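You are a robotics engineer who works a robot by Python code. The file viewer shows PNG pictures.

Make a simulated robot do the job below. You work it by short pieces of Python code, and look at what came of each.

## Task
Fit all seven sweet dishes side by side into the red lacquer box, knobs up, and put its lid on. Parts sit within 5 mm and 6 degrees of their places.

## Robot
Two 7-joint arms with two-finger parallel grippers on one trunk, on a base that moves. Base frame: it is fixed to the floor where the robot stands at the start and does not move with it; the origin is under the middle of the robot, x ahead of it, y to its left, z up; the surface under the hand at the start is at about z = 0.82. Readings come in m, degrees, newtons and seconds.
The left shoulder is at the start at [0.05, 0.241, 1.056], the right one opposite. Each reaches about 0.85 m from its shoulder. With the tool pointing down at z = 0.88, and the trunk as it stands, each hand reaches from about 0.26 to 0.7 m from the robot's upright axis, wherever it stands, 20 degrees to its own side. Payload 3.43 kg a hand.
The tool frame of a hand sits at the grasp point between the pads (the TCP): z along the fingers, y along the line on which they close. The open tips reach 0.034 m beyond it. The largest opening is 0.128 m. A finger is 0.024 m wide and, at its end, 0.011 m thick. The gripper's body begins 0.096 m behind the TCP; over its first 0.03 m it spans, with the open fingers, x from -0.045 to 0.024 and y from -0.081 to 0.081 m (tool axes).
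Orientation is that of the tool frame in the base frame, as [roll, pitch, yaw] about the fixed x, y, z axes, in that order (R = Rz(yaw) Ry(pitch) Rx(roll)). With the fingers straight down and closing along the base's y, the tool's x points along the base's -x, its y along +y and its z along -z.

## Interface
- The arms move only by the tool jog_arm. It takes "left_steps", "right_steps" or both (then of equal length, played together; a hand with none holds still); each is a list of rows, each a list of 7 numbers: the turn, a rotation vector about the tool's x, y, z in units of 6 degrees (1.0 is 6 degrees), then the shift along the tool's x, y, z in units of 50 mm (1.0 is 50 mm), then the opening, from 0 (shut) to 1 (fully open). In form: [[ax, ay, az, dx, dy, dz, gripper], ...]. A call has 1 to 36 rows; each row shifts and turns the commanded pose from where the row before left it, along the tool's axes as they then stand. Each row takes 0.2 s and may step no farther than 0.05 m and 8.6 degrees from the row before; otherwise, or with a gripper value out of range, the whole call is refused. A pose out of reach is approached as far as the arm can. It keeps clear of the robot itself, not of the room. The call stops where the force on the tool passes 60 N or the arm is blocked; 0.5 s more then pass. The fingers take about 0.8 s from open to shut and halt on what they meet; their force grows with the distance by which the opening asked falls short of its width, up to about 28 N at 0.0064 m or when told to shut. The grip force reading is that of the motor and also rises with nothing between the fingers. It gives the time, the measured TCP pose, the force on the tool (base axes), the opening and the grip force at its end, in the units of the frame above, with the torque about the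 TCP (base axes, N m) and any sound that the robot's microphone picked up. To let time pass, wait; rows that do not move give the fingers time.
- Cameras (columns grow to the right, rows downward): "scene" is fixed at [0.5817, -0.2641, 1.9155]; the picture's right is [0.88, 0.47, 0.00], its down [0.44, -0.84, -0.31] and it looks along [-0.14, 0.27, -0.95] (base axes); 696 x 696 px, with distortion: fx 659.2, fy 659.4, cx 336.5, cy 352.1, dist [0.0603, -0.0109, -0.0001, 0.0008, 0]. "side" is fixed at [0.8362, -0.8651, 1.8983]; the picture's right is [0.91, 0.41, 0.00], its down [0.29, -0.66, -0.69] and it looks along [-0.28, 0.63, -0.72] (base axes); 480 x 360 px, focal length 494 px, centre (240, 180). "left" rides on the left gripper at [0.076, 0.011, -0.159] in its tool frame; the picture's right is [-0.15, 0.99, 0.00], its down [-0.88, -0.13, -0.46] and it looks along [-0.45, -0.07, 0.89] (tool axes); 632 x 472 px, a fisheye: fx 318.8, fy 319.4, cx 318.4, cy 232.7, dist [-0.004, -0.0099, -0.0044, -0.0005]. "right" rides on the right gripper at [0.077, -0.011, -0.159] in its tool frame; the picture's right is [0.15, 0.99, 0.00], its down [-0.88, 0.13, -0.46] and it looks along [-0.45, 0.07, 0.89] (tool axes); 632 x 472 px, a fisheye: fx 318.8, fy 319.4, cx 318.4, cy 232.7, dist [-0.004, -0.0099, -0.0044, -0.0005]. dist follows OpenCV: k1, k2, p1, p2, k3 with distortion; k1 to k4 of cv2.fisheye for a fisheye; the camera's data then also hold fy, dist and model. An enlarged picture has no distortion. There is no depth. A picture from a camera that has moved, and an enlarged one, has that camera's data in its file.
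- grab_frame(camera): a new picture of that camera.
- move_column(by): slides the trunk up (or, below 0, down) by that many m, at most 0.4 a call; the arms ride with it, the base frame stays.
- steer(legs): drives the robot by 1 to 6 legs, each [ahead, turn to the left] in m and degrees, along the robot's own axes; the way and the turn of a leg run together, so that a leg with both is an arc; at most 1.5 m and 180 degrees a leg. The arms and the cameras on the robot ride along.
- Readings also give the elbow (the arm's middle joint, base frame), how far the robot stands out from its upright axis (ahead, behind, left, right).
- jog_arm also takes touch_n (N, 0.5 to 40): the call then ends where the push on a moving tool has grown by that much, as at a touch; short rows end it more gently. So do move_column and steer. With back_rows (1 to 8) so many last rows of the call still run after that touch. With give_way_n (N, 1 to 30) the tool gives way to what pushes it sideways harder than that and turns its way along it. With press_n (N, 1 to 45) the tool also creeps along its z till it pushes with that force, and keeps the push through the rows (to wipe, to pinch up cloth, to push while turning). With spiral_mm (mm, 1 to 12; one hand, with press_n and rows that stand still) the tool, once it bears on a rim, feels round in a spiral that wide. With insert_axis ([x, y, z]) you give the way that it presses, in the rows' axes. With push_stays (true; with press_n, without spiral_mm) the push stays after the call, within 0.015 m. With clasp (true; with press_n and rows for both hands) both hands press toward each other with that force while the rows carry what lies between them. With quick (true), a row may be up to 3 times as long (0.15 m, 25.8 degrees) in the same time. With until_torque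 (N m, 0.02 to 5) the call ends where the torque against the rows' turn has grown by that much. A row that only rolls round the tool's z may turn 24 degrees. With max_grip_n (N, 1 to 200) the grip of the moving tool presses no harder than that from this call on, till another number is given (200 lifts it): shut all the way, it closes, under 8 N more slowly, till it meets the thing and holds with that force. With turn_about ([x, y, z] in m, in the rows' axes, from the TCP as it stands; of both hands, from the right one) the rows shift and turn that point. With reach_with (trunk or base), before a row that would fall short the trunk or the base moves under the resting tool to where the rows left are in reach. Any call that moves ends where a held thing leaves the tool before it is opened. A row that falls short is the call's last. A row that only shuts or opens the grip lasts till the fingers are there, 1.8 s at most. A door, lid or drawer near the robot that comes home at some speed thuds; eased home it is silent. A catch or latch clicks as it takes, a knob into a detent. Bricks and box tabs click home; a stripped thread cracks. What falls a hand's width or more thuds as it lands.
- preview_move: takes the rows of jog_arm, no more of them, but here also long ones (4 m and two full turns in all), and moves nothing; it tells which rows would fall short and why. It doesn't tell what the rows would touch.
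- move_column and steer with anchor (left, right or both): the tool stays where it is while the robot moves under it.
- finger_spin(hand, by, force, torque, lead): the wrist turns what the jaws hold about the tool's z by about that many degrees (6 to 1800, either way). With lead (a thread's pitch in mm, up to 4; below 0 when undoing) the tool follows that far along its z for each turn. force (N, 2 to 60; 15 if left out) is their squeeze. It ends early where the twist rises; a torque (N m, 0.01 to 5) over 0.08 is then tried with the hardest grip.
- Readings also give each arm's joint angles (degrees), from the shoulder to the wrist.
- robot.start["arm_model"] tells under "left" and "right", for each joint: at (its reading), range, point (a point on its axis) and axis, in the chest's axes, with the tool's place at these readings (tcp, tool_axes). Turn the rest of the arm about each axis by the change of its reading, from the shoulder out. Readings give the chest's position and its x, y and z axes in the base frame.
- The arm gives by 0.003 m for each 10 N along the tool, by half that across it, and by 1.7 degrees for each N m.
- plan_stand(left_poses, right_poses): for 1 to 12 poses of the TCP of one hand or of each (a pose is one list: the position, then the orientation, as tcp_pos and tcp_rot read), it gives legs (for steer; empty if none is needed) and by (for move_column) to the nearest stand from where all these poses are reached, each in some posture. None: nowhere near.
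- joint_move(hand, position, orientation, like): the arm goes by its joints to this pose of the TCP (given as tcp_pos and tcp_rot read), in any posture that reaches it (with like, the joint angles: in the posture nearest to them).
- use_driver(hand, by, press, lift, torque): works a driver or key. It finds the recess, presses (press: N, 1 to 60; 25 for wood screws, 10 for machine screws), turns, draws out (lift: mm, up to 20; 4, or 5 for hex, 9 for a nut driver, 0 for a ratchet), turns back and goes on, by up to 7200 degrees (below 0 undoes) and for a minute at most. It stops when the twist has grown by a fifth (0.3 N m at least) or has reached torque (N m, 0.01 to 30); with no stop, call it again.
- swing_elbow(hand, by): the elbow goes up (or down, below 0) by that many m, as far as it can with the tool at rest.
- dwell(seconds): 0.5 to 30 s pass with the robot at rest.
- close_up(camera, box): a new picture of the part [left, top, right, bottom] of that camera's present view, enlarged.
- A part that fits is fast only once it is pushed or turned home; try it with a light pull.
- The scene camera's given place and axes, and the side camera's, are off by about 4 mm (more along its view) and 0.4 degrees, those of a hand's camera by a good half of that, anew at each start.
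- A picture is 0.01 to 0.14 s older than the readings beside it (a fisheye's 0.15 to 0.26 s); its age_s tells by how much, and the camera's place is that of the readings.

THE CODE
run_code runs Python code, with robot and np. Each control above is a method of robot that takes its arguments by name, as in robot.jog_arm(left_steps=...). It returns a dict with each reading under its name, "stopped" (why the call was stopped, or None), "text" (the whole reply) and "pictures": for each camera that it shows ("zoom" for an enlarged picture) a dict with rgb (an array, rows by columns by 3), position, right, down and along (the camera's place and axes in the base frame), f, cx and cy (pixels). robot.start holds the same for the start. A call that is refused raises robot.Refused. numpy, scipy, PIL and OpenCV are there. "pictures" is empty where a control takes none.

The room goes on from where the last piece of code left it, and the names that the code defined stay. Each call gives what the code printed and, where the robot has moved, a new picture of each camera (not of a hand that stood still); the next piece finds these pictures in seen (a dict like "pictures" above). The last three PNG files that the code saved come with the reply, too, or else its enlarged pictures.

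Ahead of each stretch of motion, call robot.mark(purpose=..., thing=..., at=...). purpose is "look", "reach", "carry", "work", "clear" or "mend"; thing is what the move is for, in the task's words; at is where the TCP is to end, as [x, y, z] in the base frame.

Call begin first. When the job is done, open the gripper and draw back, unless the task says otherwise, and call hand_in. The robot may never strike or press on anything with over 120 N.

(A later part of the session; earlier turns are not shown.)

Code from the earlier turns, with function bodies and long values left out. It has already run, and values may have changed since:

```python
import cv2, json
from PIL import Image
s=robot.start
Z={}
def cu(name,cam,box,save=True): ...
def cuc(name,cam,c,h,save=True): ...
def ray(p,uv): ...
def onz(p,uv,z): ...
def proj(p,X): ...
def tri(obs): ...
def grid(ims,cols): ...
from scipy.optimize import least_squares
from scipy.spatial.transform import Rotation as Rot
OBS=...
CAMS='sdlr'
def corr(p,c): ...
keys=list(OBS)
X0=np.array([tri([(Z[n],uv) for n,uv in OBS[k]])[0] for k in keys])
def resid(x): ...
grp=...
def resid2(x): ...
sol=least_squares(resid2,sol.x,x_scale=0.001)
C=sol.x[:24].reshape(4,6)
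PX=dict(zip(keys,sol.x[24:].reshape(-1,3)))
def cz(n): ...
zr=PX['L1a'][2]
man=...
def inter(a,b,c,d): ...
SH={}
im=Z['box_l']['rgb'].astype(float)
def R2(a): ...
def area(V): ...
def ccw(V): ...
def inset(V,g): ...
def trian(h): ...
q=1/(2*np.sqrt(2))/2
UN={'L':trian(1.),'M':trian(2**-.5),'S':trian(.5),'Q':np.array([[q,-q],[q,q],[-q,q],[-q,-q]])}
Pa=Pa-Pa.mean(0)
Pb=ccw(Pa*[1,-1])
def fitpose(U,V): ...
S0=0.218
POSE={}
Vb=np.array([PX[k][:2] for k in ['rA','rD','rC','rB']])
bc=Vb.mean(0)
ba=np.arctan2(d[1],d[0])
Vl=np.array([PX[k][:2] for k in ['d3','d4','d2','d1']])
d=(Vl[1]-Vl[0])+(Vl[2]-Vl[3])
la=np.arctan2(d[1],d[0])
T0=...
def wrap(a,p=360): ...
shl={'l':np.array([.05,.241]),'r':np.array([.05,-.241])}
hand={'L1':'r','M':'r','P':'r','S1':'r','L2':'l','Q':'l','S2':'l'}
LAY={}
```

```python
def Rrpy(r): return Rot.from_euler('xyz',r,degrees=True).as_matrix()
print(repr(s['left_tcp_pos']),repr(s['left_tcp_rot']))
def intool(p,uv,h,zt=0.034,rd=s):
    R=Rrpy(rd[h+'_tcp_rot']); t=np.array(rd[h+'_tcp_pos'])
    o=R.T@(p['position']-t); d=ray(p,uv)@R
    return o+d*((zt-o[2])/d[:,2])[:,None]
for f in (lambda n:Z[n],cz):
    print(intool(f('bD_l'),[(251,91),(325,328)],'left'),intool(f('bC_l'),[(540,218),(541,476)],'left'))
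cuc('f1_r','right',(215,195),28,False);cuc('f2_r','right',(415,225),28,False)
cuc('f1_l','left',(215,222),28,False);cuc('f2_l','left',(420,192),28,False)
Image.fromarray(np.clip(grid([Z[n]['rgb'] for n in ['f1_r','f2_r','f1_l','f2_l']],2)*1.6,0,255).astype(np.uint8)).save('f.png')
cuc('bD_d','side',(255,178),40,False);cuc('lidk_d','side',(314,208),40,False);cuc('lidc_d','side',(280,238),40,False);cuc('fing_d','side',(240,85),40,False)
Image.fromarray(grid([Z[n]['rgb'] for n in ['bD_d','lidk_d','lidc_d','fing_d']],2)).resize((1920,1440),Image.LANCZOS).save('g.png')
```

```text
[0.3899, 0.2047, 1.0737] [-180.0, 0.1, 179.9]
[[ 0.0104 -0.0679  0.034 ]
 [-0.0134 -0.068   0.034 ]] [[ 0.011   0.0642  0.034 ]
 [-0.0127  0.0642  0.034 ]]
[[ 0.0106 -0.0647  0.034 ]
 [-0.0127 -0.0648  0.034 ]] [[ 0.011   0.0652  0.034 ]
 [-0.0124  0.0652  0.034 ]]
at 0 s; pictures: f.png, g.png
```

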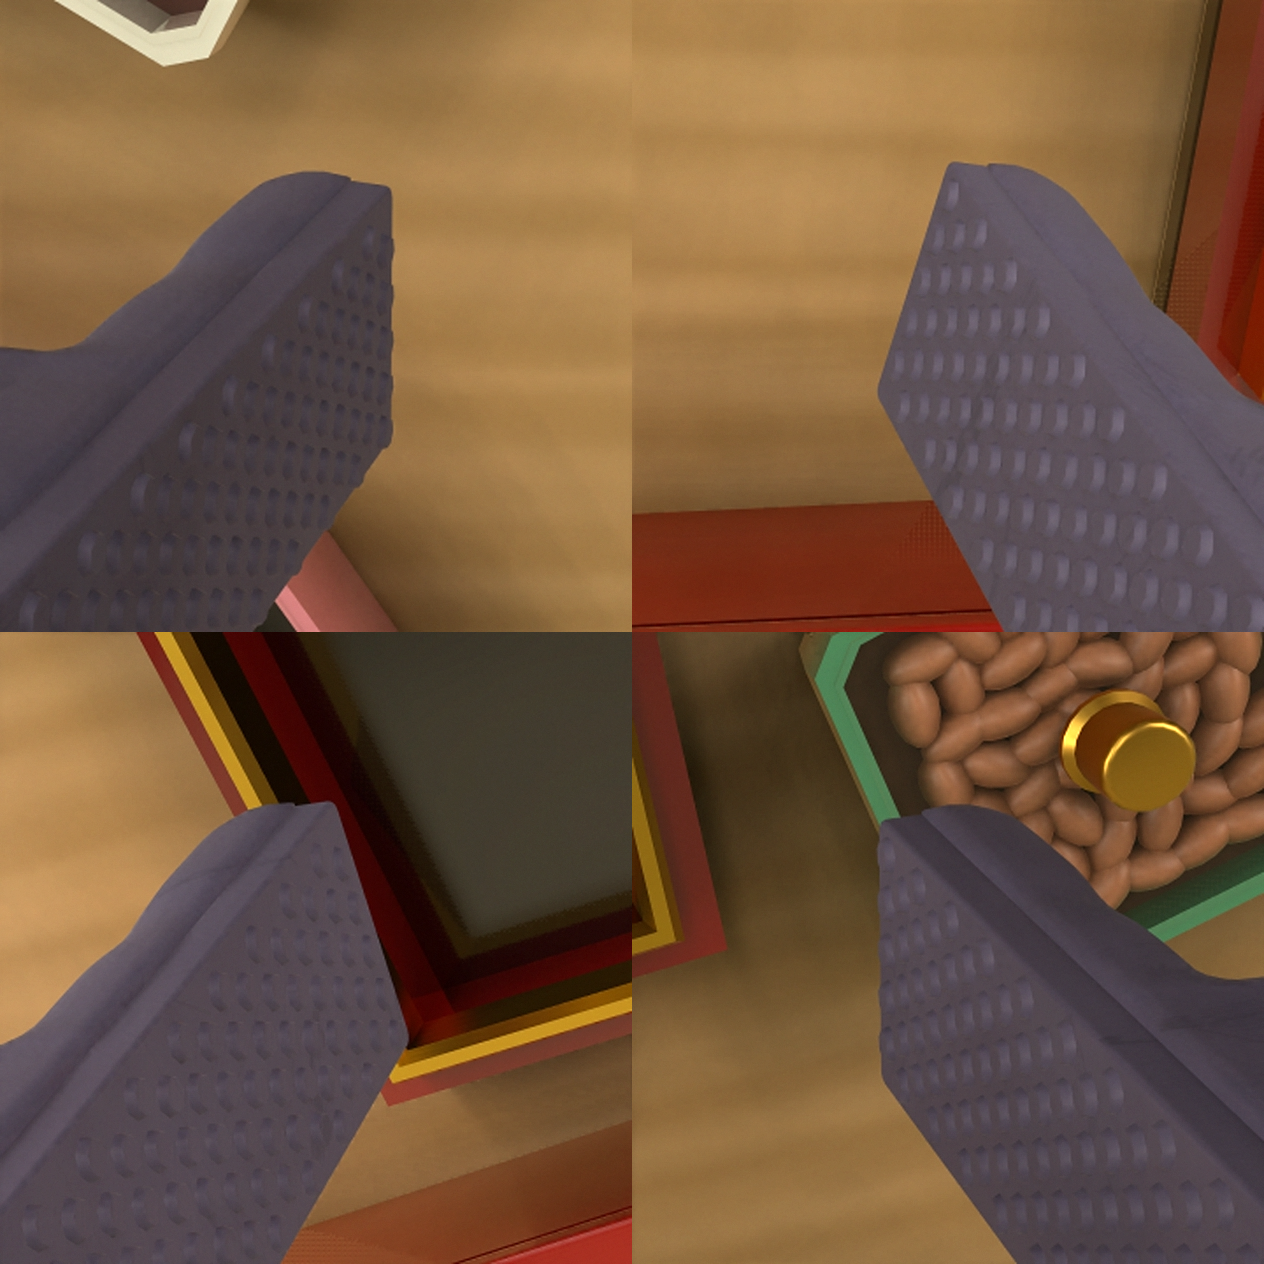

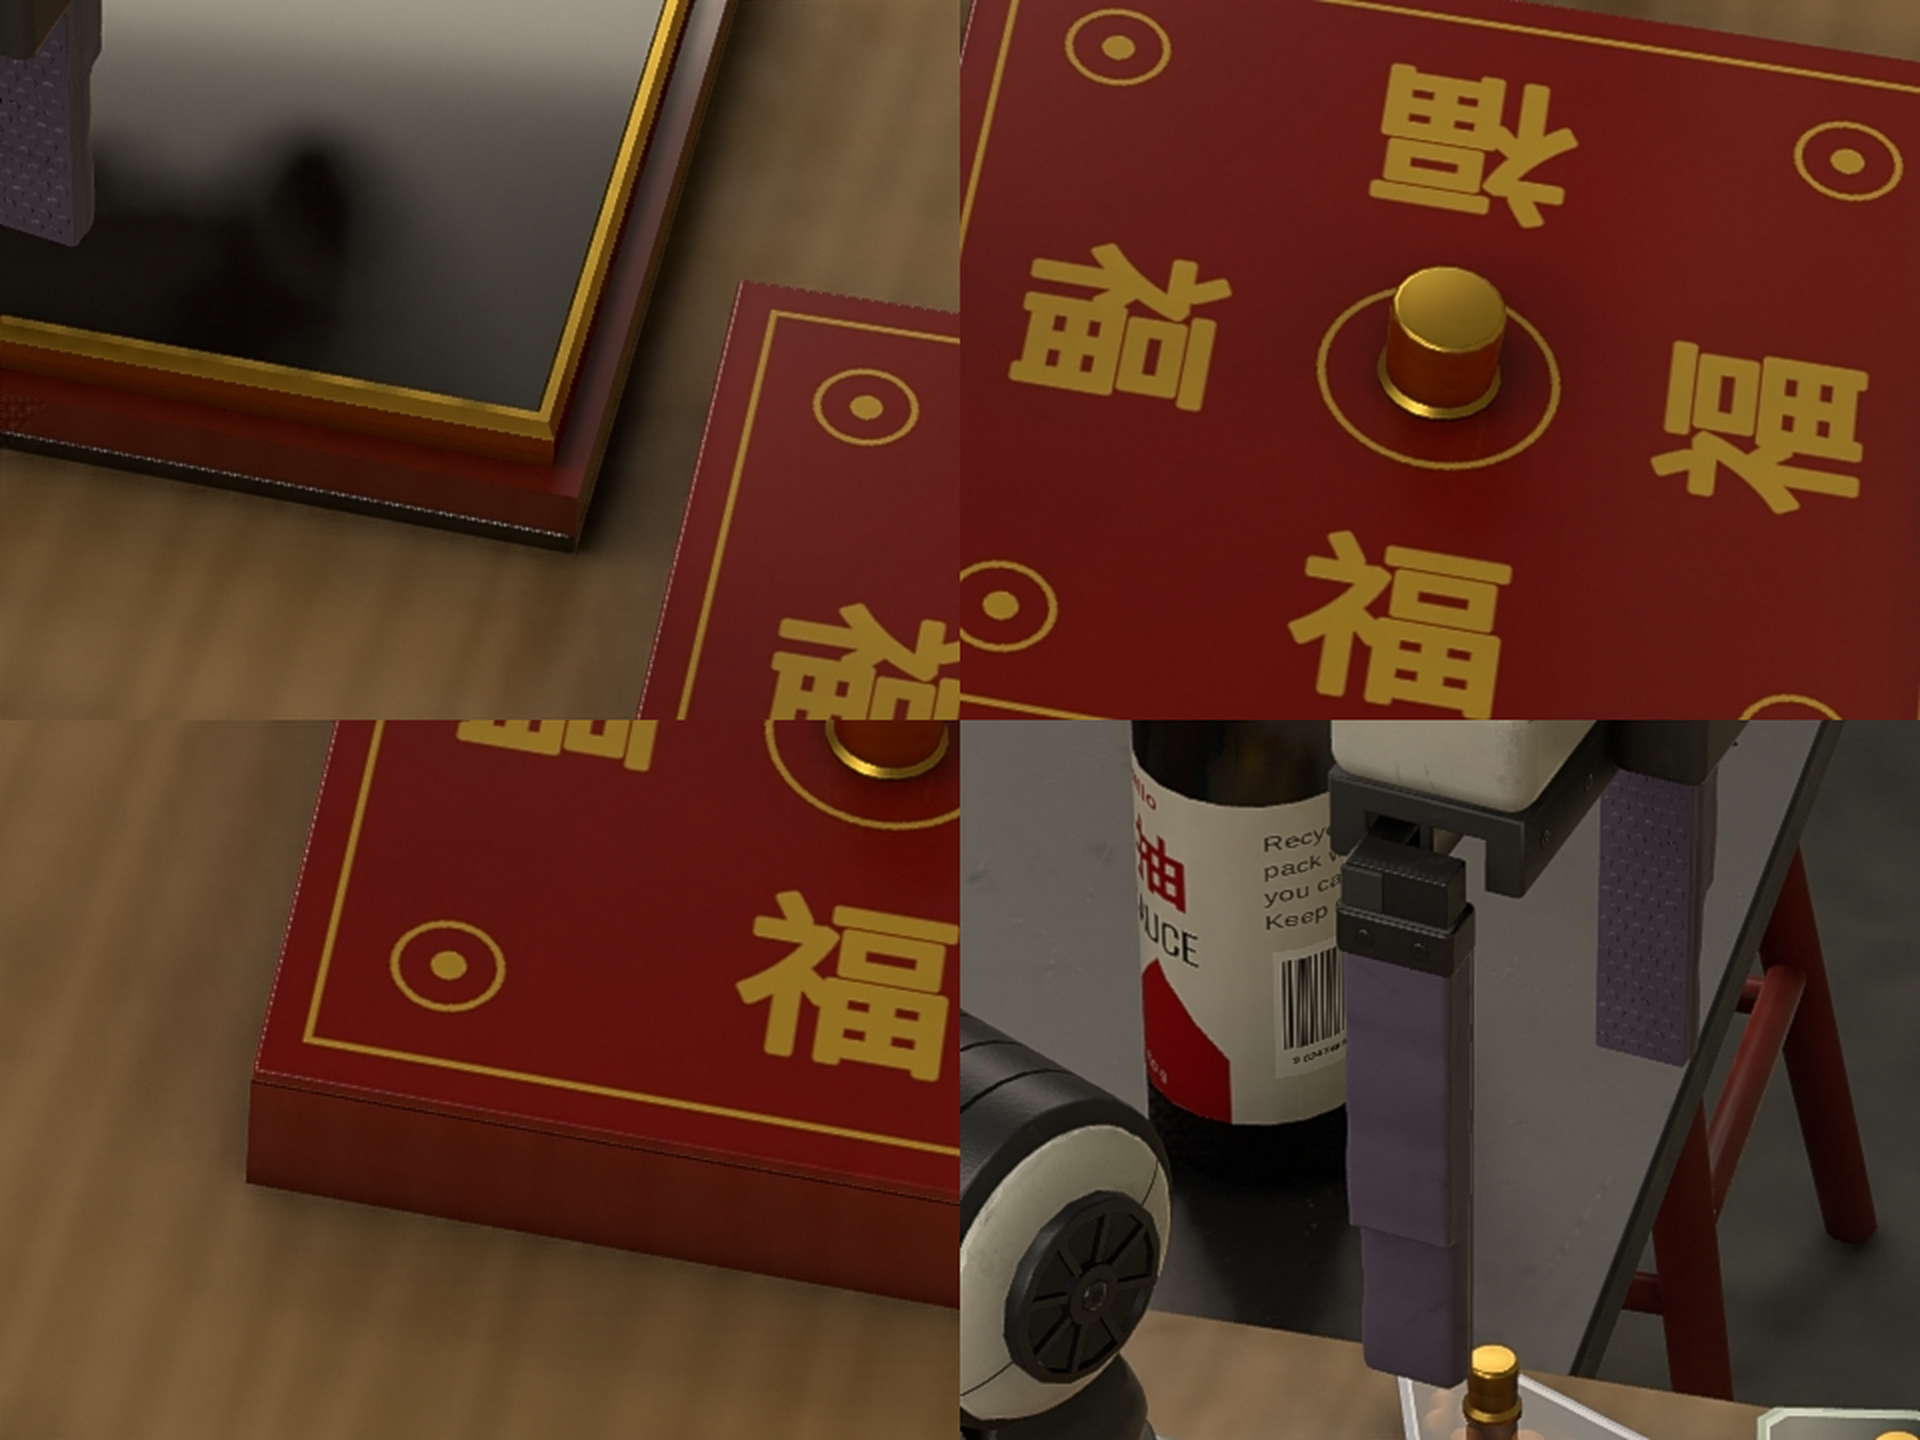

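```python
from scipy.ndimage import map_coordinates, gaussian_filter
PAR={};PRI={}
def addpar(n,v,sig,mean=None):
    PAR[n]=np.array(v,float); PRI[n]=(np.array(v if mean is None else mean,float),np.ones(len(v))*np.array(sig,float))
D=np.radians
addpar('cs',C[0],[.004,.004,.008]+[D(.4)]*3,np.zeros(6)); addpar('cd',C[1],[.005]*3+[D(.4)]*3,np.zeros(6))
MOUNT={}
for h in ('left','right'):
    p=s['pictures'][h]; R=Rrpy(s[h+'_tcp_rot']); t=np.array(s[h+'_tcp_pos'])
    Rc=Rot.from_matrix(np.stack([p['right'],p['down'],p['along']],1)).as_matrix()
    MOUNT[h[0]]=(R.T@(p['position']-t),R.T@Rc); addpar('m'+h[0],np.zeros(6),[.0025]*3+[D(.3)]*3)
STOP={}
def addstop(name,rd,h):
    STOP[name]=(np.array(rd[h+'_tcp_pos']),Rrpy(rd[h+'_tcp_rot'])); addpar(name,np.zeros(6),[.0004]*3+[D(.1)]*3)
addstop('h0l',s,'left');addstop('h0r',s,'right')
for n,z in Z.items():
    z['cam']=n[-1]; z['stop']='h0'+n[-1] if n[-1] in 'lr' else None
def rv(v): return cv2.Rodrigues(np.array(v,float))[0]
def toolpose(st):
    t,R=STOP[st]; c=PAR[st]; return t+c[:3],rv(c[3:])@R
def campose(z):
    if z['cam'] in 'sd':
        c=PAR['c'+z['cam']]; return z['position']+c[:3],rv(c[3:])@np.stack([z['right'],z['down'],z['along']],1)
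    t,R=toolpose(z['stop']); mt,mR=MOUNT[z['cam']]; m=PAR['m'+z['cam']]
    return t+R@(mt+m[:3]),R@rv(m[3:])@mR
def camdeps(z): return ['c'+z['cam']] if z['cam'] in 'sd' else ['m'+z['cam'],z['stop']]
def cz(n):
    z=Z[n]; t,R=campose(z); q=dict(z); q.update(position=t,right=R[:,0],down=R[:,1],along=R[:,2]); return q
def pj(n,X):
    z=Z[n]; t,R=campose(z); c=(np.reshape(X,(-1,3))-t)@R
    return c[:,:2]/c[:,2:]*z['f']+[z['cx'],z['cy']]
addpar('shape',[.218,.0005,.004,.849,.0175,.005],[.003,.001,.002,.01,.003,.004]) # S,g,w,zrim,hknob,floor
addpar('box',[bc[0],bc[1],ba],[.02,.02,.1]); addpar('bdim',[.1242,.8427,.1145,.1118,.8554],.01)
addpar('fing',[.0118,.064],[.0005,.0004])
addpar('ldim',[.087,.8635,.022,.124],.01)
KIND={}
def addobj(n,xyyaw,kind,z=0,tilt=(0,0)):
    KIND[n]=kind
    addpar(n,list(xyyaw)+([z,*tilt] if kind=='free' else []),[.02,.02,.2]+([.01,.05,.05] if kind=='free' else []))
for k in POSE: addobj(k+'@0',POSE[k],'table')
addobj('lid@0',[*Vl.mean(0),la],'table')
def objpose(n):
    p=PAR[n]; z0=PAR['ldim'][1] if n.startswith('lid') else PAR['shape'][3]
    if KIND[n]=='free': return np.array([p[0],p[1],p[3]]),rv([p[4],p[5],0])@rv([0,0,p[2]])
    return np.array([p[0],p[1],z0+(PAR['shape'][5] if KIND[n]=='box' else 0)]),rv([0,0,p[2]])
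INS={k:(inset(v,0.01)-v)/0.01 for k,v in UN.items()}
SQ=np.array([[1,-1],[1,1],[-1,1],[-1,-1.]])
def poly(n,ring):
    if n.startswith('box'):
        b=PAR[n];d=PAR['bdim'];h,z={'red':(d[0],d[1]),'go':(d[2],d[4]),'gi':(d[3],d[4])}[ring]
        return np.c_[SQ*h@R2(b[2]).T+b[:2],np.full(4,z)]
    t,R=objpose(n)
    if n.startswith('lid'):
        l=PAR['ldim']
        if ring=='k': return (t+R[:,2]*l[2])[None]
        V=SQ*(l[0] if ring=='dot' else l[3])
    else:
        S_,g,w,_,hk,_=PAR['shape']
        if ring=='k': return (t+R[:,2]*hk)[None]
        V=UN[n[0]]*S_+INS[n[0]]*(g+(w if ring=='i' else 0))
    return V@R[:,:2].T+t
def objdeps(n): return [n,'bdim'] if n.startswith('box') else [n,'ldim'] if n.startswith('lid') else [n,'shape']
MEAS={}
def addpt(pic,n,ring,i,uv,sig=1.):
    MEAS[(pic,n,ring,i,'p')]=(camdeps(Z[pic])+objdeps(n),lambda:(pj(pic,poly(n,ring)[i])[0]-uv)/sig)
def addline(pic,n,ring,i,uv,sig=.6):
    def f():
        V=poly(n,ring); a,b=pj(pic,[V[i],V[(i+1)%len(V)]]); t=(b-a)/np.linalg.norm(b-a)
        return (uv-a)@np.array([-t[1],t[0]])/sig
    MEAS[(pic,n,ring,i,'l')]=(camdeps(Z[pic])+objdeps(n),f,uv)
def addfing(pic,st,sx,sy,uv,sig=1.5):
    def f():
        t,R=toolpose(st); a,b=PAR['fing']; return (pj(pic,t+R@[sx*a,sy*b,.034])[0]-uv)/sig
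    MEAS[(pic,'fing',sx,sy,'p')]=(list(set(camdeps(Z[pic])+['fing',st])),f)
def solve(free=None,it=6,verbose=True):
    global COV,IDX
    names=list(PAR) if free is None else free
    idx={};o=0
    for n in names: idx[n]=slice(o,o+len(PAR[n]));o+=len(PAR[n])
    for _ in range(it):
        H=np.zeros((o,o));g=np.zeros(o);allr=[]
        for n in names:
            m,sg=PRI[n]; ii=np.arange(o)[idx[n]]; H[ii,ii]+=1/sg**2; g[ii]+=(PAR[n]-m)/sg**2
        for k,me in MEAS.items():
            deps=[d for d in me[0] if d in idx]
            if not deps: continue
            r=me[1](); J=[];ii=[]
            for d in deps:
                for j in range(len(PAR[d])):
                    PAR[d][j]+=1e-6; J.append((me[1]()-r)/1e-6); PAR[d][j]-=1e-6; ii.append(idx[d].start+j)
            J=np.array(J).T; w=1/(1+(r/2.5)**2) if _>=1 else 1/np.sqrt(1+(r/2.5)**2)
            H[np.ix_(ii,ii)]+=J.T@(J*w[:,None]); g[ii]+=J.T@(r*w); allr+=list(r)
        dx=-np.linalg.solve(H,g)
        for n in names: PAR[n]+=dx[idx[n]]
    COV=np.linalg.inv(H);IDX=idx
    allr=np.abs(allr)
    if verbose: print('n',len(allr),'med',np.median(allr).round(2),'>3:',(allr>3).sum())
def sd(n): return np.sqrt(np.diag(COV))[IDX[n]]
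def findedge(pic,A,B,rad,trim=.012,mask=None,thr=2.0):
    z=Z[pic]
    if 'sm' not in z: z['sm']=gaussian_filter(np.sqrt(z['rgb'].astype(np.float32)+8)*16,(.8,.8,0))
    L=np.linalg.norm(B-A); a,b=pj(pic,[A+(B-A)*trim/L,B-(B-A)*trim/L])
    n_=int(min(400,np.linalg.norm(b-a)/3))
    if n_<6: return None
    u=np.linspace(0,1,n_); P=a+u[:,None]*(b-a); t=(b-a)/np.linalg.norm(b-a); nn=np.array([-t[1],t[0]])
    H_,W_=z['rgb'].shape[:2]; m=rad+3
    ok=(P[:,0]>m)&(P[:,0]<W_-m)&(P[:,1]>m)&(P[:,1]<H_-m); P=P[ok]
    if 'mask' in z and len(P): P=P[z['mask'][P[:,1].astype(int),P[:,0].astype(int)]==0]
    if len(P)<8: return None
    o=np.arange(-rad-1,rad+1.01,.25); Q=P[:,None]+o[None,:,None]*nn
    I=np.stack([map_coordinates(z['sm'][...,c],[Q[...,1],Q[...,0]],order=1) for c in range(3)],-1)
    G=np.linalg.norm(I[:,6:]-I[:,:-6],axis=-1)/1.5; oo=o[3:-3]
    j=G.argmax(1); good=(G.max(1)>thr)&(j>0)&(j<len(oo)-1)
    x=((P-a)@t)[good]; y=oo[j][good]
    if len(x)<8: return None
    best=None; rs=np.random.RandomState(0)
    for _ in range(60):
        i1,i2=rs.choice(len(x),2,replace=False); k=(y[i2]-y[i1])/(x[i2]-x[i1])
        if abs(k)>.06: continue
        inl=np.abs(y-y[i1]-k*(x-x[i1]))<.7
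        if best is None or inl.sum()>best.sum(): best=inl
    if best is None or best.sum()<max(8,.35*len(P)): return None
    c=np.polyfit(x[best],y[best],1); xe=np.percentile(x[best],[8,92])
    return a+xe[:,None]*t+np.polyval(c,xe)[:,None]*nn
def measure(pic,n,rad=5):
    for k in [k for k in MEAS if k[0]==pic and k[1]==n and k[-1]=='l']: del MEAS[k]
    cp,Rc=campose(Z[pic]); cnt=0
    for ring in (['red','go','gi'] if n.startswith('box') else ['o'] if n.startswith('lid') else ['o','i']):
        V=poly(n,ring)
        for i in range(len(V)):
            A,B=V[i],V[(i+1)%len(V)]; t=(B-A)/np.linalg.norm(B-A); out=np.array([t[1],-t[0],0]); v=cp-(A+B)/2
            if min((A-cp)@Rc[:,2],(B-cp)@Rc[:,2])<.02: continue
            sl=(v@out)/v[2]   # >0: camera on the outer side
            M_=(A+B)/2; e=pj(pic,[M_,M_+.001*out,M_+.001*t]); tt=(e[2]-e[0])/np.linalg.norm(e[2]-e[0]); pxmm=abs((e[1]-e[0])@[-tt[1],tt[0]])
            r_=rad
            if ring=='o' and .10<sl<.45: continue
            if ring=='i' and -.3<sl<.18: continue
            if ring=='red' and -.02<sl<.4: continue
            if ring in('go','gi'):
                if pxmm<2.2: continue
                r_=min(rad,pxmm*.8)
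                if ring=='go' and -.8<sl<-.2: continue
                if ring=='gi' and .2<sl<.8: continue
            elif ring in 'oi': r_=min(rad,max(2,pxmm*2))
            uv=findedge(pic,A,B,r_)
            if uv is not None: addline(pic,n,ring,i,uv); cnt+=1
    return cnt
def overlay(pic,objs,gain=1.3,sc=1):
    im=np.clip(Z[pic]['rgb']*gain,0,255).astype(np.uint8).copy()
    if 'mask' in Z[pic]: cv2.drawContours(im,cv2.findContours(Z[pic]['mask'],cv2.RETR_LIST,cv2.CHAIN_APPROX_SIMPLE)[0],-1,(90,90,160),1)
    if sc!=1: im=cv2.resize(im,None,fx=sc,fy=sc,interpolation=cv2.INTER_CUBIC)
    T=lambda u:np.round(((np.array(u)+.5)*sc-.5)*16).astype(np.int32)
    for n in objs:
        for ring in (['red','gi'] if n.startswith('box') else ['o']):
            cv2.polylines(im,[T(pj(pic,poly(n,ring)))],True,(0,255,255),1,cv2.LINE_AA,4)
        if not n.startswith('box'): cv2.circle(im,tuple(int(v) for v in T(pj(pic,poly(n,'k'))[0])),40,(0,255,0),-1,cv2.LINE_AA,4)
    for k,me in MEAS.items():
        if k[0]==pic and k[-1]=='l':
            for u,r in zip(me[2],me[1]()): cv2.circle(im,tuple(int(v) for v in T(u)),50,(255,0,255) if abs(r)>3 else (255,255,0),1,cv2.LINE_AA,4)
    return im
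ci={'A':3,'D':0,'C':1,'B':2}
for k,o in OBS.items():
    for pic,uv in o:
        if k[0]=='r': addpt(pic,'box','red',ci[k[1]],uv,1.5)
        elif k[0]=='g': addpt(pic,'box',k[:2],ci[k[2]],uv,1.5)
        elif k[0]=='k': addpt(pic,k[1:]+'@0','k',0,uv,1.5)
        elif k[0]=='d': addpt(pic,'lid@0','dot',{'1':2,'2':1,'3':3,'4':0}[k[1]],uv,1.)
for pic,st,sy,u1,u2 in [('f1_r','h0r',-1,(391,187),(390,444)),('f2_r','h0r',1,(317,162),(245,392)),('f1_l','h0l',-1,(333,169),(409,409)),('f2_l','h0l',1,(249,190),(251,448)),('fing_d','h0l',1,(318,162.5),(362,172.5))]:
    addfing(pic,st,1,sy,u1);addfing(pic,st,-1,sy,u2)
addfing('bD_d','h0r',-1,1,(38,123))
solve()
pairs=[(k+'_'+c,k+'@0') for k in POSE for c in 'sdlr' if k+'_'+c in Z]+[('Q_d','S2@0'),('Q_s','S2@0'),('f2_l','Q@0'),('bC_r','Q@0')]+[('b'+n+'_'+c,'box') for n in 'ABCD' for c in 'lrs']+[('bD_d','box'),('Q_d','box')]
for it in range(2):
    print([measure(*p,rad=4) for p in pairs]); solve()
for n in PAR: print(n,PAR[n]*1000,sd(n)*1000)
Image.fromarray(grid([overlay(p,[o]) for p,o in [('L1_r','L1@0'),('M_r','M@0'),('S2_l','S2@0'),('Q_l','Q@0'),('L2_s','L2@0'),('bB_l','box')]],3)).save('o.png')
```

```text
n 126 med 0.22 >3: 2
[4, 7, 3, 4, 6, 6, 5, 4, 4, 2, 5, 4, 1, 6, 3, 3, 4, 2, 2, 5, 4, 5, 3, 5, 2, 4, 5, 2, 3, 4, 3, 3, 1, 1]
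n 376 med 0.25 >3: 5
[4, 7, 3, 4, 6, 6, 5, 4, 4, 2, 5, 4, 1, 6, 3, 3, 4, 2, 2, 6, 4, 5, 3, 5, 2, 4, 5, 5, 4, 4, 4, 3, 1, 1]
n 388 med 0.23 >3: 5
cs [ 0.7348  1.7345 -7.7181  6.8053 -7.244  -4.8898] [1.1308 0.969  1.4805 0.7698 0.965  1.1313]
cd [-0.0859  1.759  -1.6684 -2.232   0.087  -2.9246] [1.5433 1.4934 1.7117 0.5979 0.7719 1.1501]
ml [-1.0207  0.5921  4.1716 -5.2663  2.6815  1.4744] [0.3997 0.3944 0.5322 1.609  1.7428 1.054 ]
mr [ 3.3372  0.4228 -1.8484  1.506  -1.0252  2.1552] [0.4161 0.3892 0.5538 1.5842 1.7667 1.1141]
h0l [ 0.1005 -0.0106  0.2755  0.0406  0.1783 -0.0714] [0.3441 0.3766 0.3117 1.5505 1.6261 1.2486]
h0r [-0.1008 -0.0176 -0.2408 -1.0194 -0.3449  1.0379] [0.3396 0.3686 0.3125 1.5629 1.6268 1.2564]
shape [219.4184   0.6724   3.6328 847.9088  17.1276   5.    ] [0.6497 0.0936 0.0374 0.6137 0.2938 4.    ]
box [362.039  153.7704 166.9457] [0.3739 0.3552 1.1457]
bdim [124.1278 841.7849 114.2784 111.6638 855.8694] [0.1852 0.615  0.1705 0.1672 0.6027]
fing [11.7064 64.5517] [0.0597 0.1778]
ldim [ 86.8584 862.0305  23.5906 124.    ] [ 0.1865  0.9073  1.4882 10.    ]
P@0 [  546.4364  -292.416  -1764.0432] [0.5736 0.5931 1.5235]
S1@0 [ 710.6163 -257.3257 2660.5185] [0.7048 0.6207 2.231 ]
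Q@0 [  434.4047   358.8332 -1198.2038] [0.4956 0.5897 1.9113]
L2@0 [ 629.0119  303.0445 2981.2938] [0.5725 0.5973 1.4914]
L1@0 [ 382.7454 -289.9712  326.67  ] [0.5106 0.5778 1.424 ]
M@0 [ 407.2918 -115.5469 1836.6366] [0.3978 0.3748 1.8129]
S2@0 [  317.3292   349.2492 -1847.851 ] [0.5192 0.5806 2.3819]
lid@0 [666.1428  22.0079 198.8565] [0.5665 0.515  1.8688]
at 0 s; pictures: none, as the robot has not moved
```

View /workdir/runs/start0/o.png

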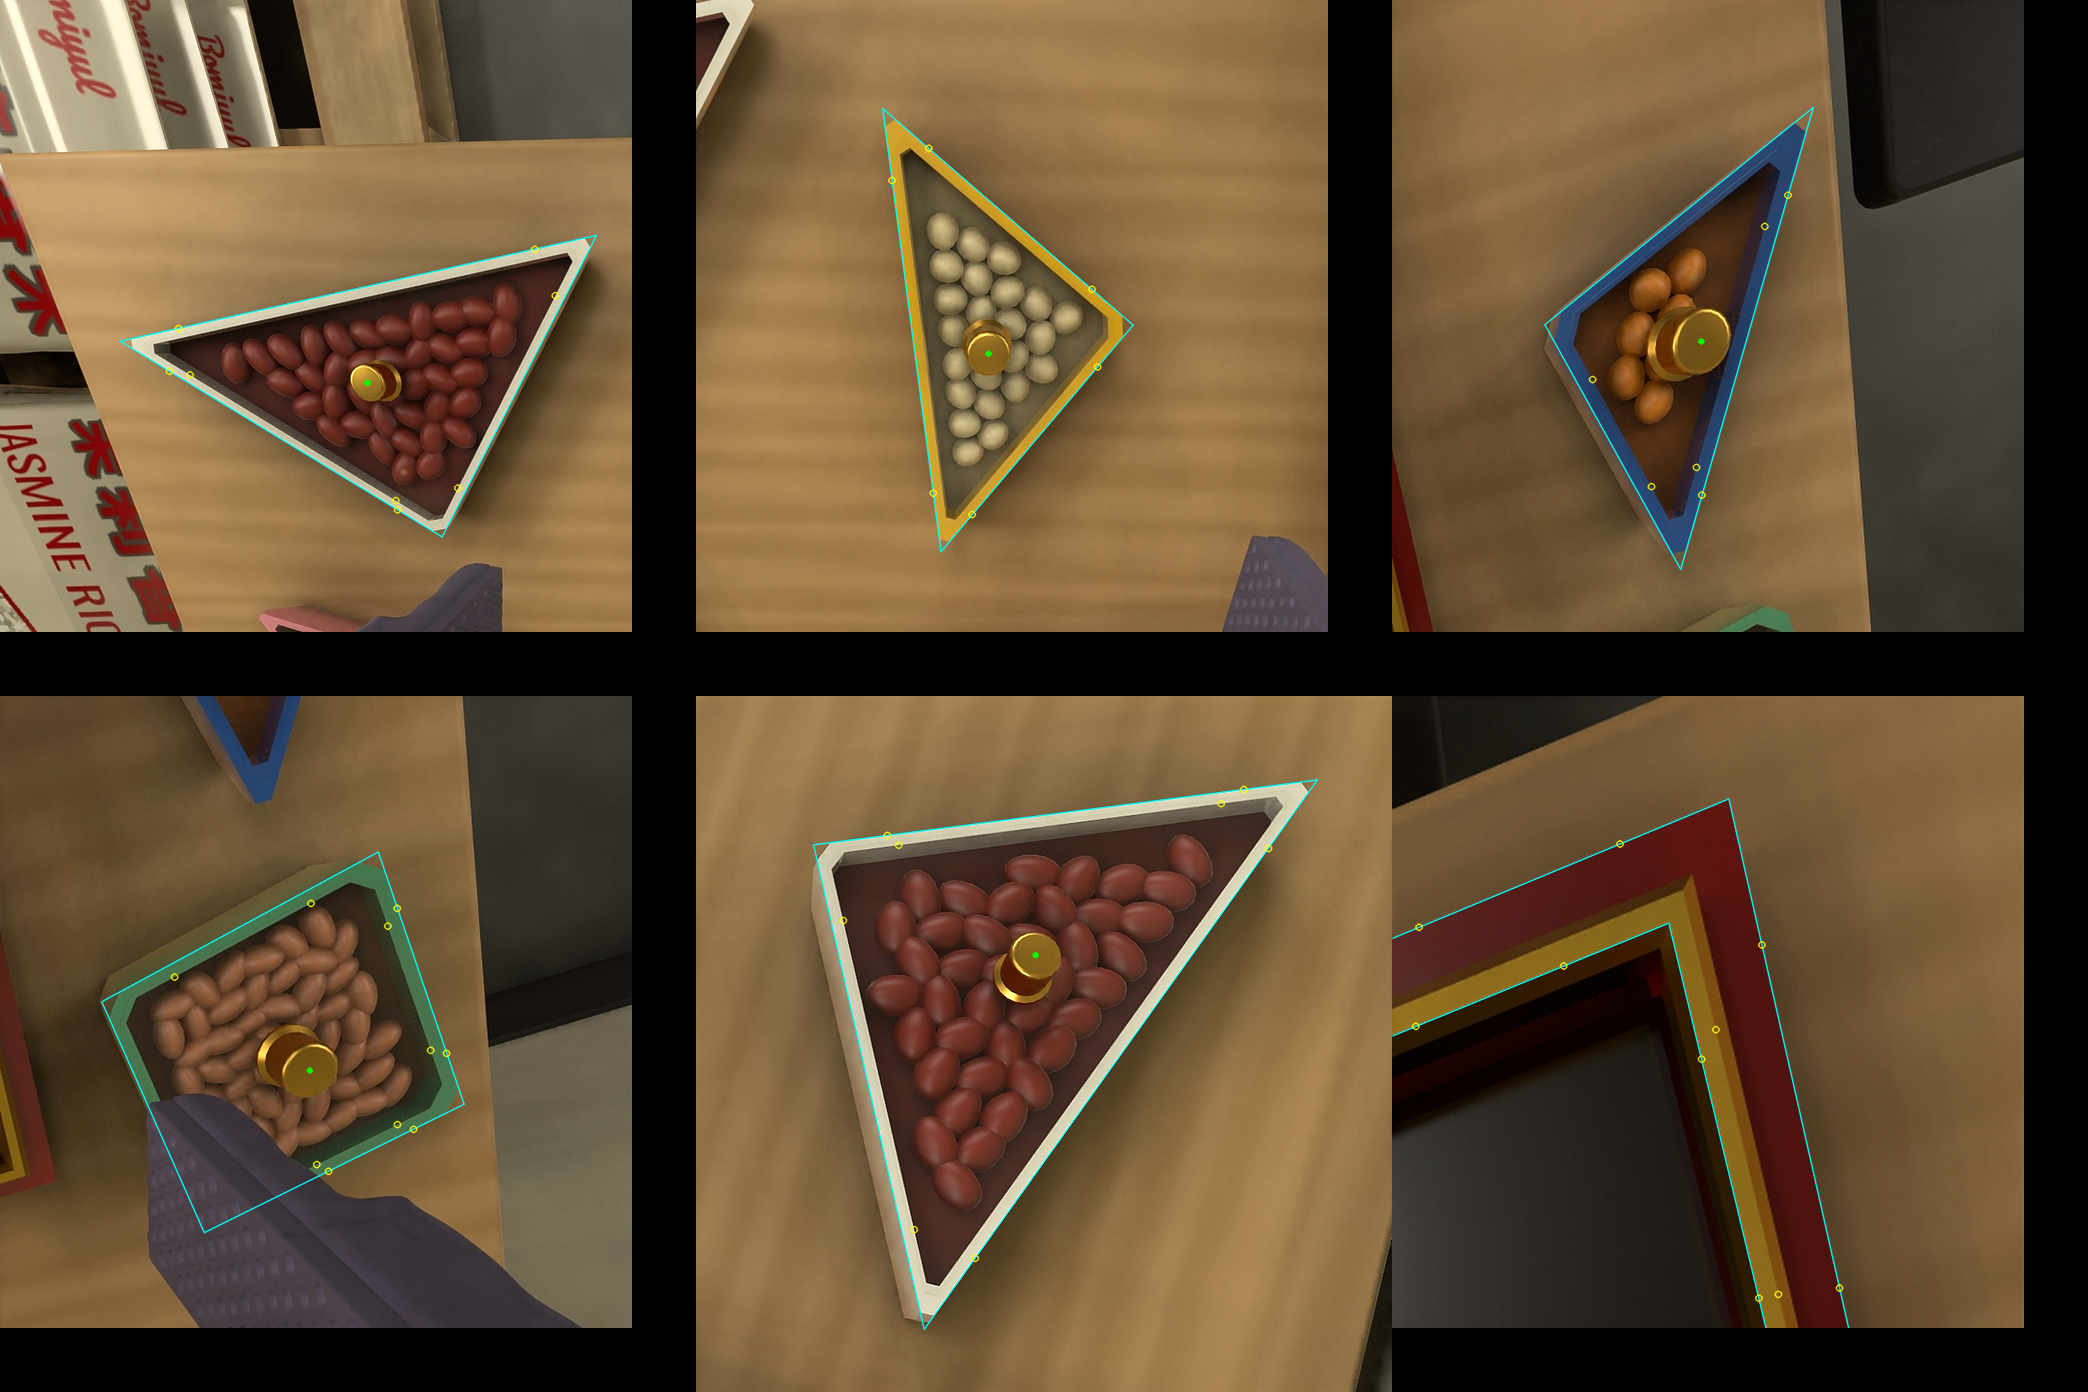

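```python
def inbox(X): 
    X=np.reshape(X,(-1,3)); return np.c_[(X[:,:2]-PAR['box'][:2])@R2(PAR['box'][2]),X[:,2]]
def onplane(pic,uv,P0,nrm):
    p=cz(pic); d=ray(p,uv); t=((np.array(P0)-p['position'])@nrm)/(d@nrm); return p['position']+d*t[:,None]
b=PAR['box']; B0=np.r_[b[:2],.84]
def bdir(x,y): return np.r_[R2(b[2])@[x,y],0]
print('C inner, right cam',inbox(onplane('bC_r',[(277,328),(235,309),(177,297)],B0,bdir(1,-1))))
print('A outer, right cam',inbox(onplane('bA_r',[(350,299),(322,289),(290,301),(243,236),(196,255),(177,270)],B0,bdir(1,-1))))
print('C chamfer bottom',inbox(tri([(cz('bC_r'),(235,309)),(cz('bC_l'),(299,318))])[0]))
# dish bottoms / table height
V=poly('lid@0','o'); print(V)
print('lid top corners',(onz(cz('lid_s'),[(166,38),(648,168),(553,657),(37,511)],PAR['ldim'][1])[:,:2]-PAR['lid@0'][:2])@R2(PAR['lid@0'][2]))
nl=np.r_[R2(PAR['lid@0'][2])@[0,1],0]
print('lid side',onplane('lidc_d',[(125.5,180),(123,231)],V[3],nl))
print('box side',inbox(onplane('bD_d',[(289,249),(287.5,269),(287,275.5)],poly('box','red')[0],bdir(0,1))))
for k,pic,w in [('P','P_s',59),('M','M_r',43),('lid','lid_s',52)]:
    p=cz(pic); print(k,'knob dia',w/p['f']*((poly(k+'@0','k')[0]-p['position'])@p['along']))
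print('Q bottom',tri([(cz('Q_s'),(529,505)),(cz('Q_d'),((1727-960)/2,517/2)),(cz('bC_r'),(308,381))]))
for k,me in MEAS.items():
    if np.abs(me[1]()).max()>3: print(k,me[1]())
cuc('bC2_r','right',(566,215),24,False)
Image.fromarray(np.clip((Z['bC2_r']['rgb']/255.)**.6*300,0,255).astype(np.uint8)).resize((1264,1264),Image.LANCZOS).save('e.png')
```

```text
C inner, right cam [[0.1099 0.1099 0.8539]
 [0.1104 0.1104 0.8425]
 [0.1172 0.1172 0.8217]]
A outer, right cam [[-0.1143 -0.1143  0.8562]
 [-0.1162 -0.1162  0.8516]
 [-0.116  -0.116   0.8428]
 [-0.1239 -0.1239  0.8416]
 [-0.1239 -0.1239  0.8276]
 [-0.1232 -0.1232  0.8204]]
C chamfer bottom [[0.1124 0.1111 0.8423]]
[[ 0.8122 -0.0751  0.862 ]
 [ 0.7632  0.1681  0.862 ]
 [ 0.5201  0.1191  0.862 ]
 [ 0.5691 -0.124   0.862 ]]
lid top corners [[-0.1236  0.1217]
 [ 0.1233  0.1229]
 [ 0.124  -0.1219]
 [-0.1234 -0.1242]]
lid side [[ 0.5693 -0.124   0.8575]
 [ 0.5693 -0.124   0.8201]]
box side [[ 0.1245 -0.1241  0.8417]
 [ 0.1243 -0.1241  0.8272]
 [ 0.1242 -0.1241  0.8225]]
P knob dia 0.014670524141415182
M knob dia 0.014286755477923458
lid knob dia 0.02464166747202686
Q bottom (array([0.4759, 0.3373, 0.8215]), array([0.0004, 0.0006, 0.0005]))
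('bC_r', 'box', 'gi', 1, 'p') [7.6725 6.6166]
('bC_s', 'box', 'gi', 1, 'p') [ 0.5054 -3.472 ]
('bC_r', 'box', 'red', 1, 'l') [-7.247  -7.2439]
at 0 s; pictures: e.png
```

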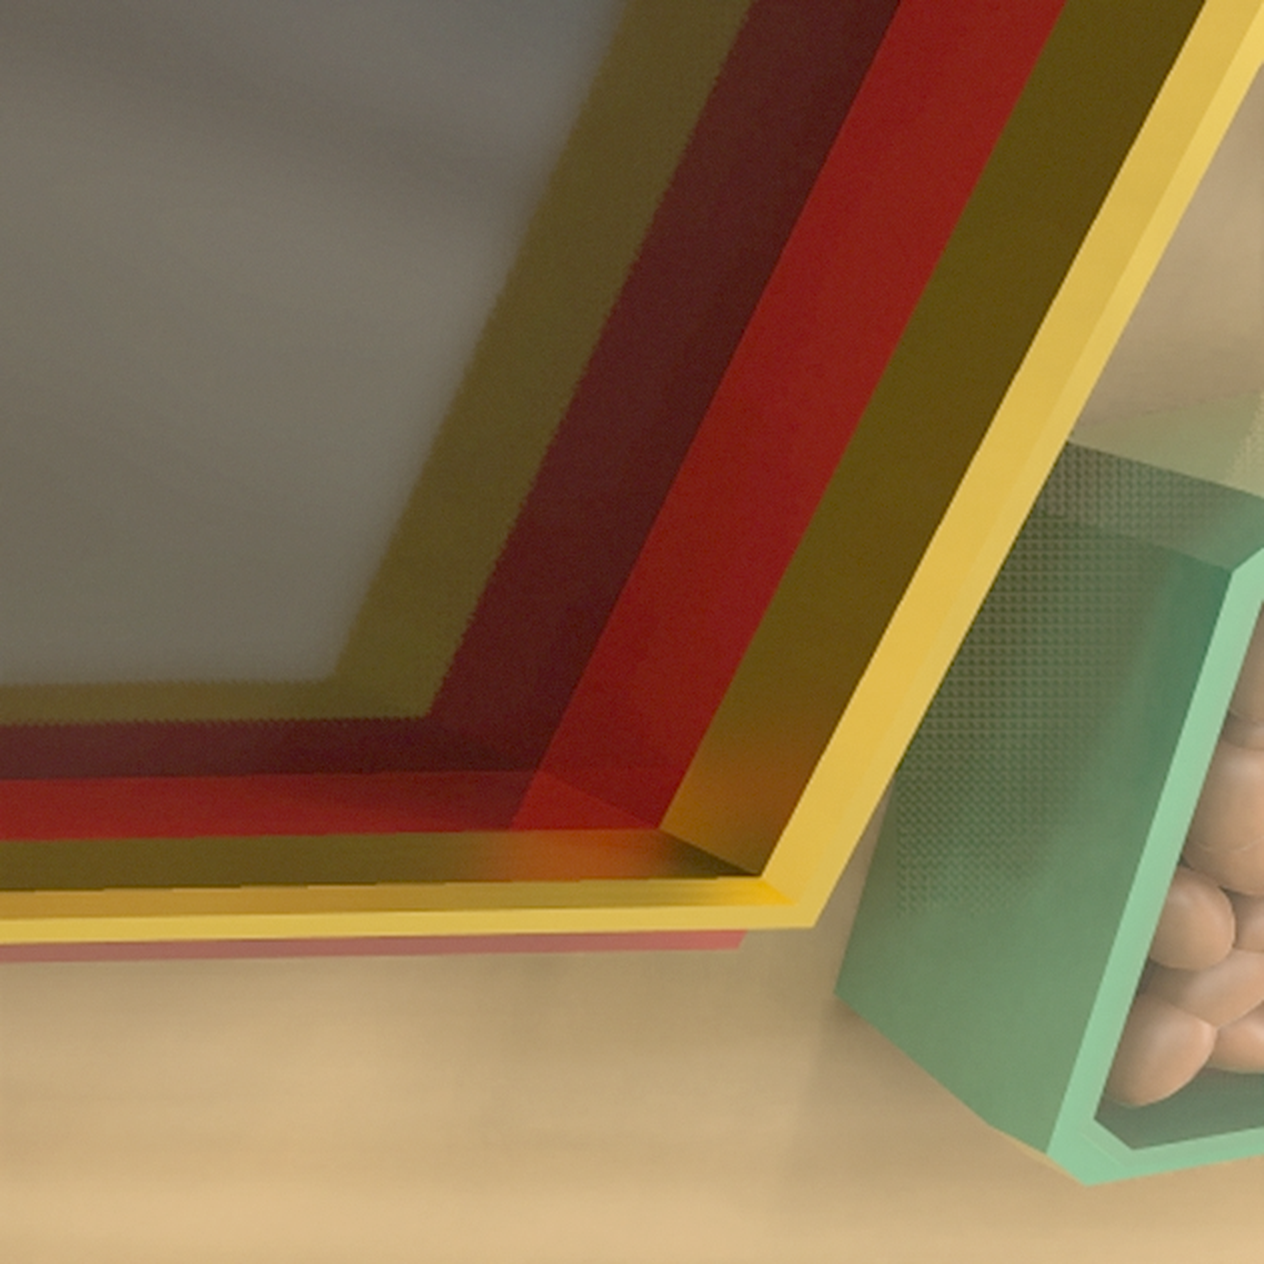

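```python
for k in [('bC_r','box','gi',1,'p'),('bC_s','box','gi',1,'p'),('bC_r','box','red',1,'l')]: MEAS.pop(k,None)
print('C inner',inbox(onplane('bC2_r',np.array([(796,903),(762,877),(660,828),(541,770)])/2,B0,bdir(1,-1))))
PAR['shape'][5]=PRI['shape'][0][5]=.006; PRI['shape'][1][5]=.001
solve()
R0=np.diag([-1.,1,-1])
def Rat(az,tilt): return rv([0,0,D(az)])@rv([0,-D(tilt),0])@R0
def tcp_of(w): R=Rat(w[3],w[4]); return np.array(w[:3])-.034*R[:,2],R
SLOT={'L1':'Lb','L2':'La','M':'M','S1':'Sa','Q':'Q','S2':'Sb','P':'P'}
SL=.2192
def target(k,box='box'):
    b=PAR[box]
    if k=='lid': return b[:2].copy(),np.degrees(b[2])
    c,a=LAY[0][SLOT[k]]; return b[:2]+R2(b[2])@c*SL,np.degrees(a+b[2])
SYM={'Q':90,'P':180,'lid':90}
def turn(k): return wrap(target(k)[1]-np.degrees(PAR[k+'@0'][2]),SYM.get(k,360))
def graspw(k,az,tilt=0,n=None):
    t,R=objpose(n or k+'@0'); off=.003*np.sign(tilt)*np.array([np.cos(D(az)),np.sin(D(az))])
    return np.r_[t[:2]+off,t[2]+(.0062 if tilt else .005),az,tilt]
def placew(k,az,tilt=0):
    w=graspw(k,az,tilt); tn=turn(k); c,_=target(k)
    return np.r_[c+R2(D(tn))@(w[:2]-PAR[k+'@0'][:2]),w[2]+(.0203 if k=='lid' else PAR['shape'][5]),az+tn,tilt]
def rows_from(W):
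    rows=[]; t0,Ra=tcp_of(W[0])
    for w in W[1:]:
        t1,Rb=tcp_of(w); rows.append([*(np.degrees(Rot.from_matrix(Ra.T@Rb).as_rotvec())/6),*(Ra.T@(t1-t0)/.05),float(np.clip(w[5],0,1))]); t0,Ra=t1,Rb
    return [[float(x) for x in r] for r in rows]
CUR={'left':np.array([.39,.2048,1.0737-.034,0,0,1]),'right':np.array([.42,-.13,1.0392-.034,0,0,1])}
def up(w,dz,g): return np.r_[w[:2],w[2]+dz,w[3:5],g]
GR={'L1':(-35,0),'P':(-85,0),'S1':(-180,-20),'M':(-105,-15),'lid':(-155,-22),'L2':(45,0),'Q':(5,0),'S2':(20,0)}
def seq(ks):
    W=[]
    for k in ks:
        g,p=graspw(k,*GR[k]),placew(k,*GR[k]); W+=[up(g,.06,.3),up(g,0,.3),up(g,.08,.3),up(p,.075,.3),up(p,0,.3),up(p,.06,.3)]
    return W
Wr=[CUR['right'],CUR['right']]+seq(['L1','P','S1','M','lid'])
Wl=[CUR['left']]+[np.array([.36,.5,1.0,45,0,1])]*(len(Wr)-1)
print(robot.preview_move(left_steps=rows_from(Wl),right_steps=rows_from(Wr))['text'])
print(robot.preview_move(left_steps=rows_from([CUR['left']]+seq(['L2','Q','S2'])))['text'])
print(robot.preview_move(right_steps=rows_from([CUR['right']]+seq(['L1'])))['text'])
cuc('bot_s','scene',(330,60),70,False);cuc('bot_d','side',(226,55),70,False)
Image.fromarray(grid([Z['bot_s']['rgb'],Z['bot_d']['rgb']],2)).save('e.png')
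```

```text
Traceback (most recent call last):
  File "code15", line 3, in <module>
    print('C inner',inbox(onplane('bC2_r',np.array([(796,903),(762,877),(660,828),(541,770)])/2,B0,bdir(1,-1))))
                          ~~~~~~~^^^^^^^^^^^^^^^^^^^^^^^^^^^^^^^^^^^^^^^^^^^^^^^^^^^^^^^^^^^^^^^^^^^^^^^^^^^^^
  File "code14", line 5, in onplane
    p=cz(pic); d=ray(p,uv); t=((np.array(P0)-p['position'])@nrm)/(d@nrm); return p['position']+d*t[:,None]
  File "code13", line 29, in cz
    z=Z[n]; t,R=campose(z); q=dict(z); q.update(position=t,right=R[:,0],down=R[:,1],along=R[:,2]); return q
                ~~~~~~~^^^
  File "code13", line 23, in campose
    if z['cam'] in 'sd':
       ~^^^^^^^
KeyError: 'cam'
at 0 s; pictures: none, as the robot has not moved
```

```python
Z['bC2_r'].update(cam='r',stop='h0r')
print('C inner',inbox(onplane('bC2_r',np.array([(796,903),(762,877),(660,828),(541,770)])/2,B0,bdir(1,-1))))
PAR['shape'][5]=PRI['shape'][0][5]=.006; PRI['shape'][1][5]=.001
solve()
R0=np.diag([-1.,1,-1])
def Rat(az,tilt): return rv([0,0,D(az)])@rv([0,-D(tilt),0])@R0
def tcp_of(w): R=Rat(w[3],w[4]); return np.array(w[:3])-.034*R[:,2],R
SLOT={'L1':'Lb','L2':'La','M':'M','S1':'Sa','Q':'Q','S2':'Sb','P':'P'}
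SL=.2192
def target(k,box='box'):
    b=PAR[box]
    if k=='lid': return b[:2].copy(),np.degrees(b[2])
    c,a=LAY[0][SLOT[k]]; return b[:2]+R2(b[2])@c*SL,np.degrees(a+b[2])
SYM={'Q':90,'P':180,'lid':90}
def turn(k): return wrap(target(k)[1]-np.degrees(PAR[k+'@0'][2]),SYM.get(k,360))
def graspw(k,az,tilt=0,n=None):
    t,R=objpose(n or k+'@0'); off=.003*np.sign(tilt)*np.array([np.cos(D(az)),np.sin(D(az))])
    return np.r_[t[:2]+off,t[2]+(.0062 if tilt else .005),az,tilt]
def placew(k,az,tilt=0):
    w=graspw(k,az,tilt); tn=turn(k); c,_=target(k)
    return np.r_[c+R2(D(tn))@(w[:2]-PAR[k+'@0'][:2]),w[2]+(.0203 if k=='lid' else PAR['shape'][5]),az+tn,tilt]
def rows_from(W):
    rows=[]; t0,Ra=tcp_of(W[0])
    for w in W[1:]:
        t1,Rb=tcp_of(w); rows.append([*(np.degrees(Rot.from_matrix(Ra.T@Rb).as_rotvec())/6),*(Ra.T@(t1-t0)/.05),float(np.clip(w[5],0,1))]); t0,Ra=t1,Rb
    return [[float(x) for x in r] for r in rows]
CUR={'left':np.array([.39,.2048,1.0737-.034,0,0,1]),'right':np.array([.42,-.13,1.0392-.034,0,0,1])}
def up(w,dz,g): return np.r_[w[:2],w[2]+dz,w[3:5],g]
GR={'L1':(-35,0),'P':(-85,0),'S1':(-180,-20),'M':(-105,-15),'lid':(-155,-22),'L2':(45,0),'Q':(5,0),'S2':(20,0)}
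def seq(ks):
    W=[]
    for k in ks:
        g,p=graspw(k,*GR[k]),placew(k,*GR[k]); W+=[up(g,.04,.3),up(g,0,.3),up(g,.04,.3),up(p,.05,.3),up(p,0,.3),up(p,.04,.3)]
    return W
Wr=[CUR['right'],CUR['right']]+seq(['L1','P','S1'])
Wl=[CUR['left']]+[np.array([.36,.5,1.0,45,0,1])]*(len(Wr)-1)
print(robot.preview_move(left_steps=rows_from(Wl),right_steps=rows_from(Wr))['text'])
Wr=[CUR['right'],CUR['right']]+seq(['M','lid'])
print(robot.preview_move(left_steps=rows_from(Wl[:len(Wr)]),right_steps=rows_from(Wr))['text'])
print(robot.preview_move(left_steps=rows_from([CUR['left']]+seq(['L2','Q','S2'])))['text'])
print(robot.preview_move(right_steps=rows_from([CUR['right']]+seq(['L1']))))
cuc('bot_s','scene',(330,75),70,False);cuc('bot_d','side',(226,55),70,False)
Image.fromarray(grid([Z['bot_s']['rgb'],Z['bot_d']['rgb']],2)).save('e.png')
```

```text
C inner [[0.1116 0.1116 0.8559]
 [0.1101 0.1101 0.8533]
 [0.11   0.11   0.8422]
 [0.1099 0.1099 0.8288]]
n 382 med 0.21 >3: 2
right hand would fall short: row 11, 12, 13, 14 (row 11: the arm would meet the robot's body; short by 0.071 m and 9.0 degrees; another posture of the arm reaches the last pose; with reach_with the robot looks for a place from which the rows are in reach)
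right hand would fall short: row 5, 6, 7, 8 (row 5: the arm would meet the robot's body; short by 0.046 m and 6.0 degrees; another posture of the arm reaches the last pose; with reach_with the robot looks for a place from which the rows are in reach)
every row is in reach
{'stopped': None, 'text': 'every row is in reach', 'every row is in reach': '', 'pictures': {}}
at 0 s; pictures: scene, side, e.png
```

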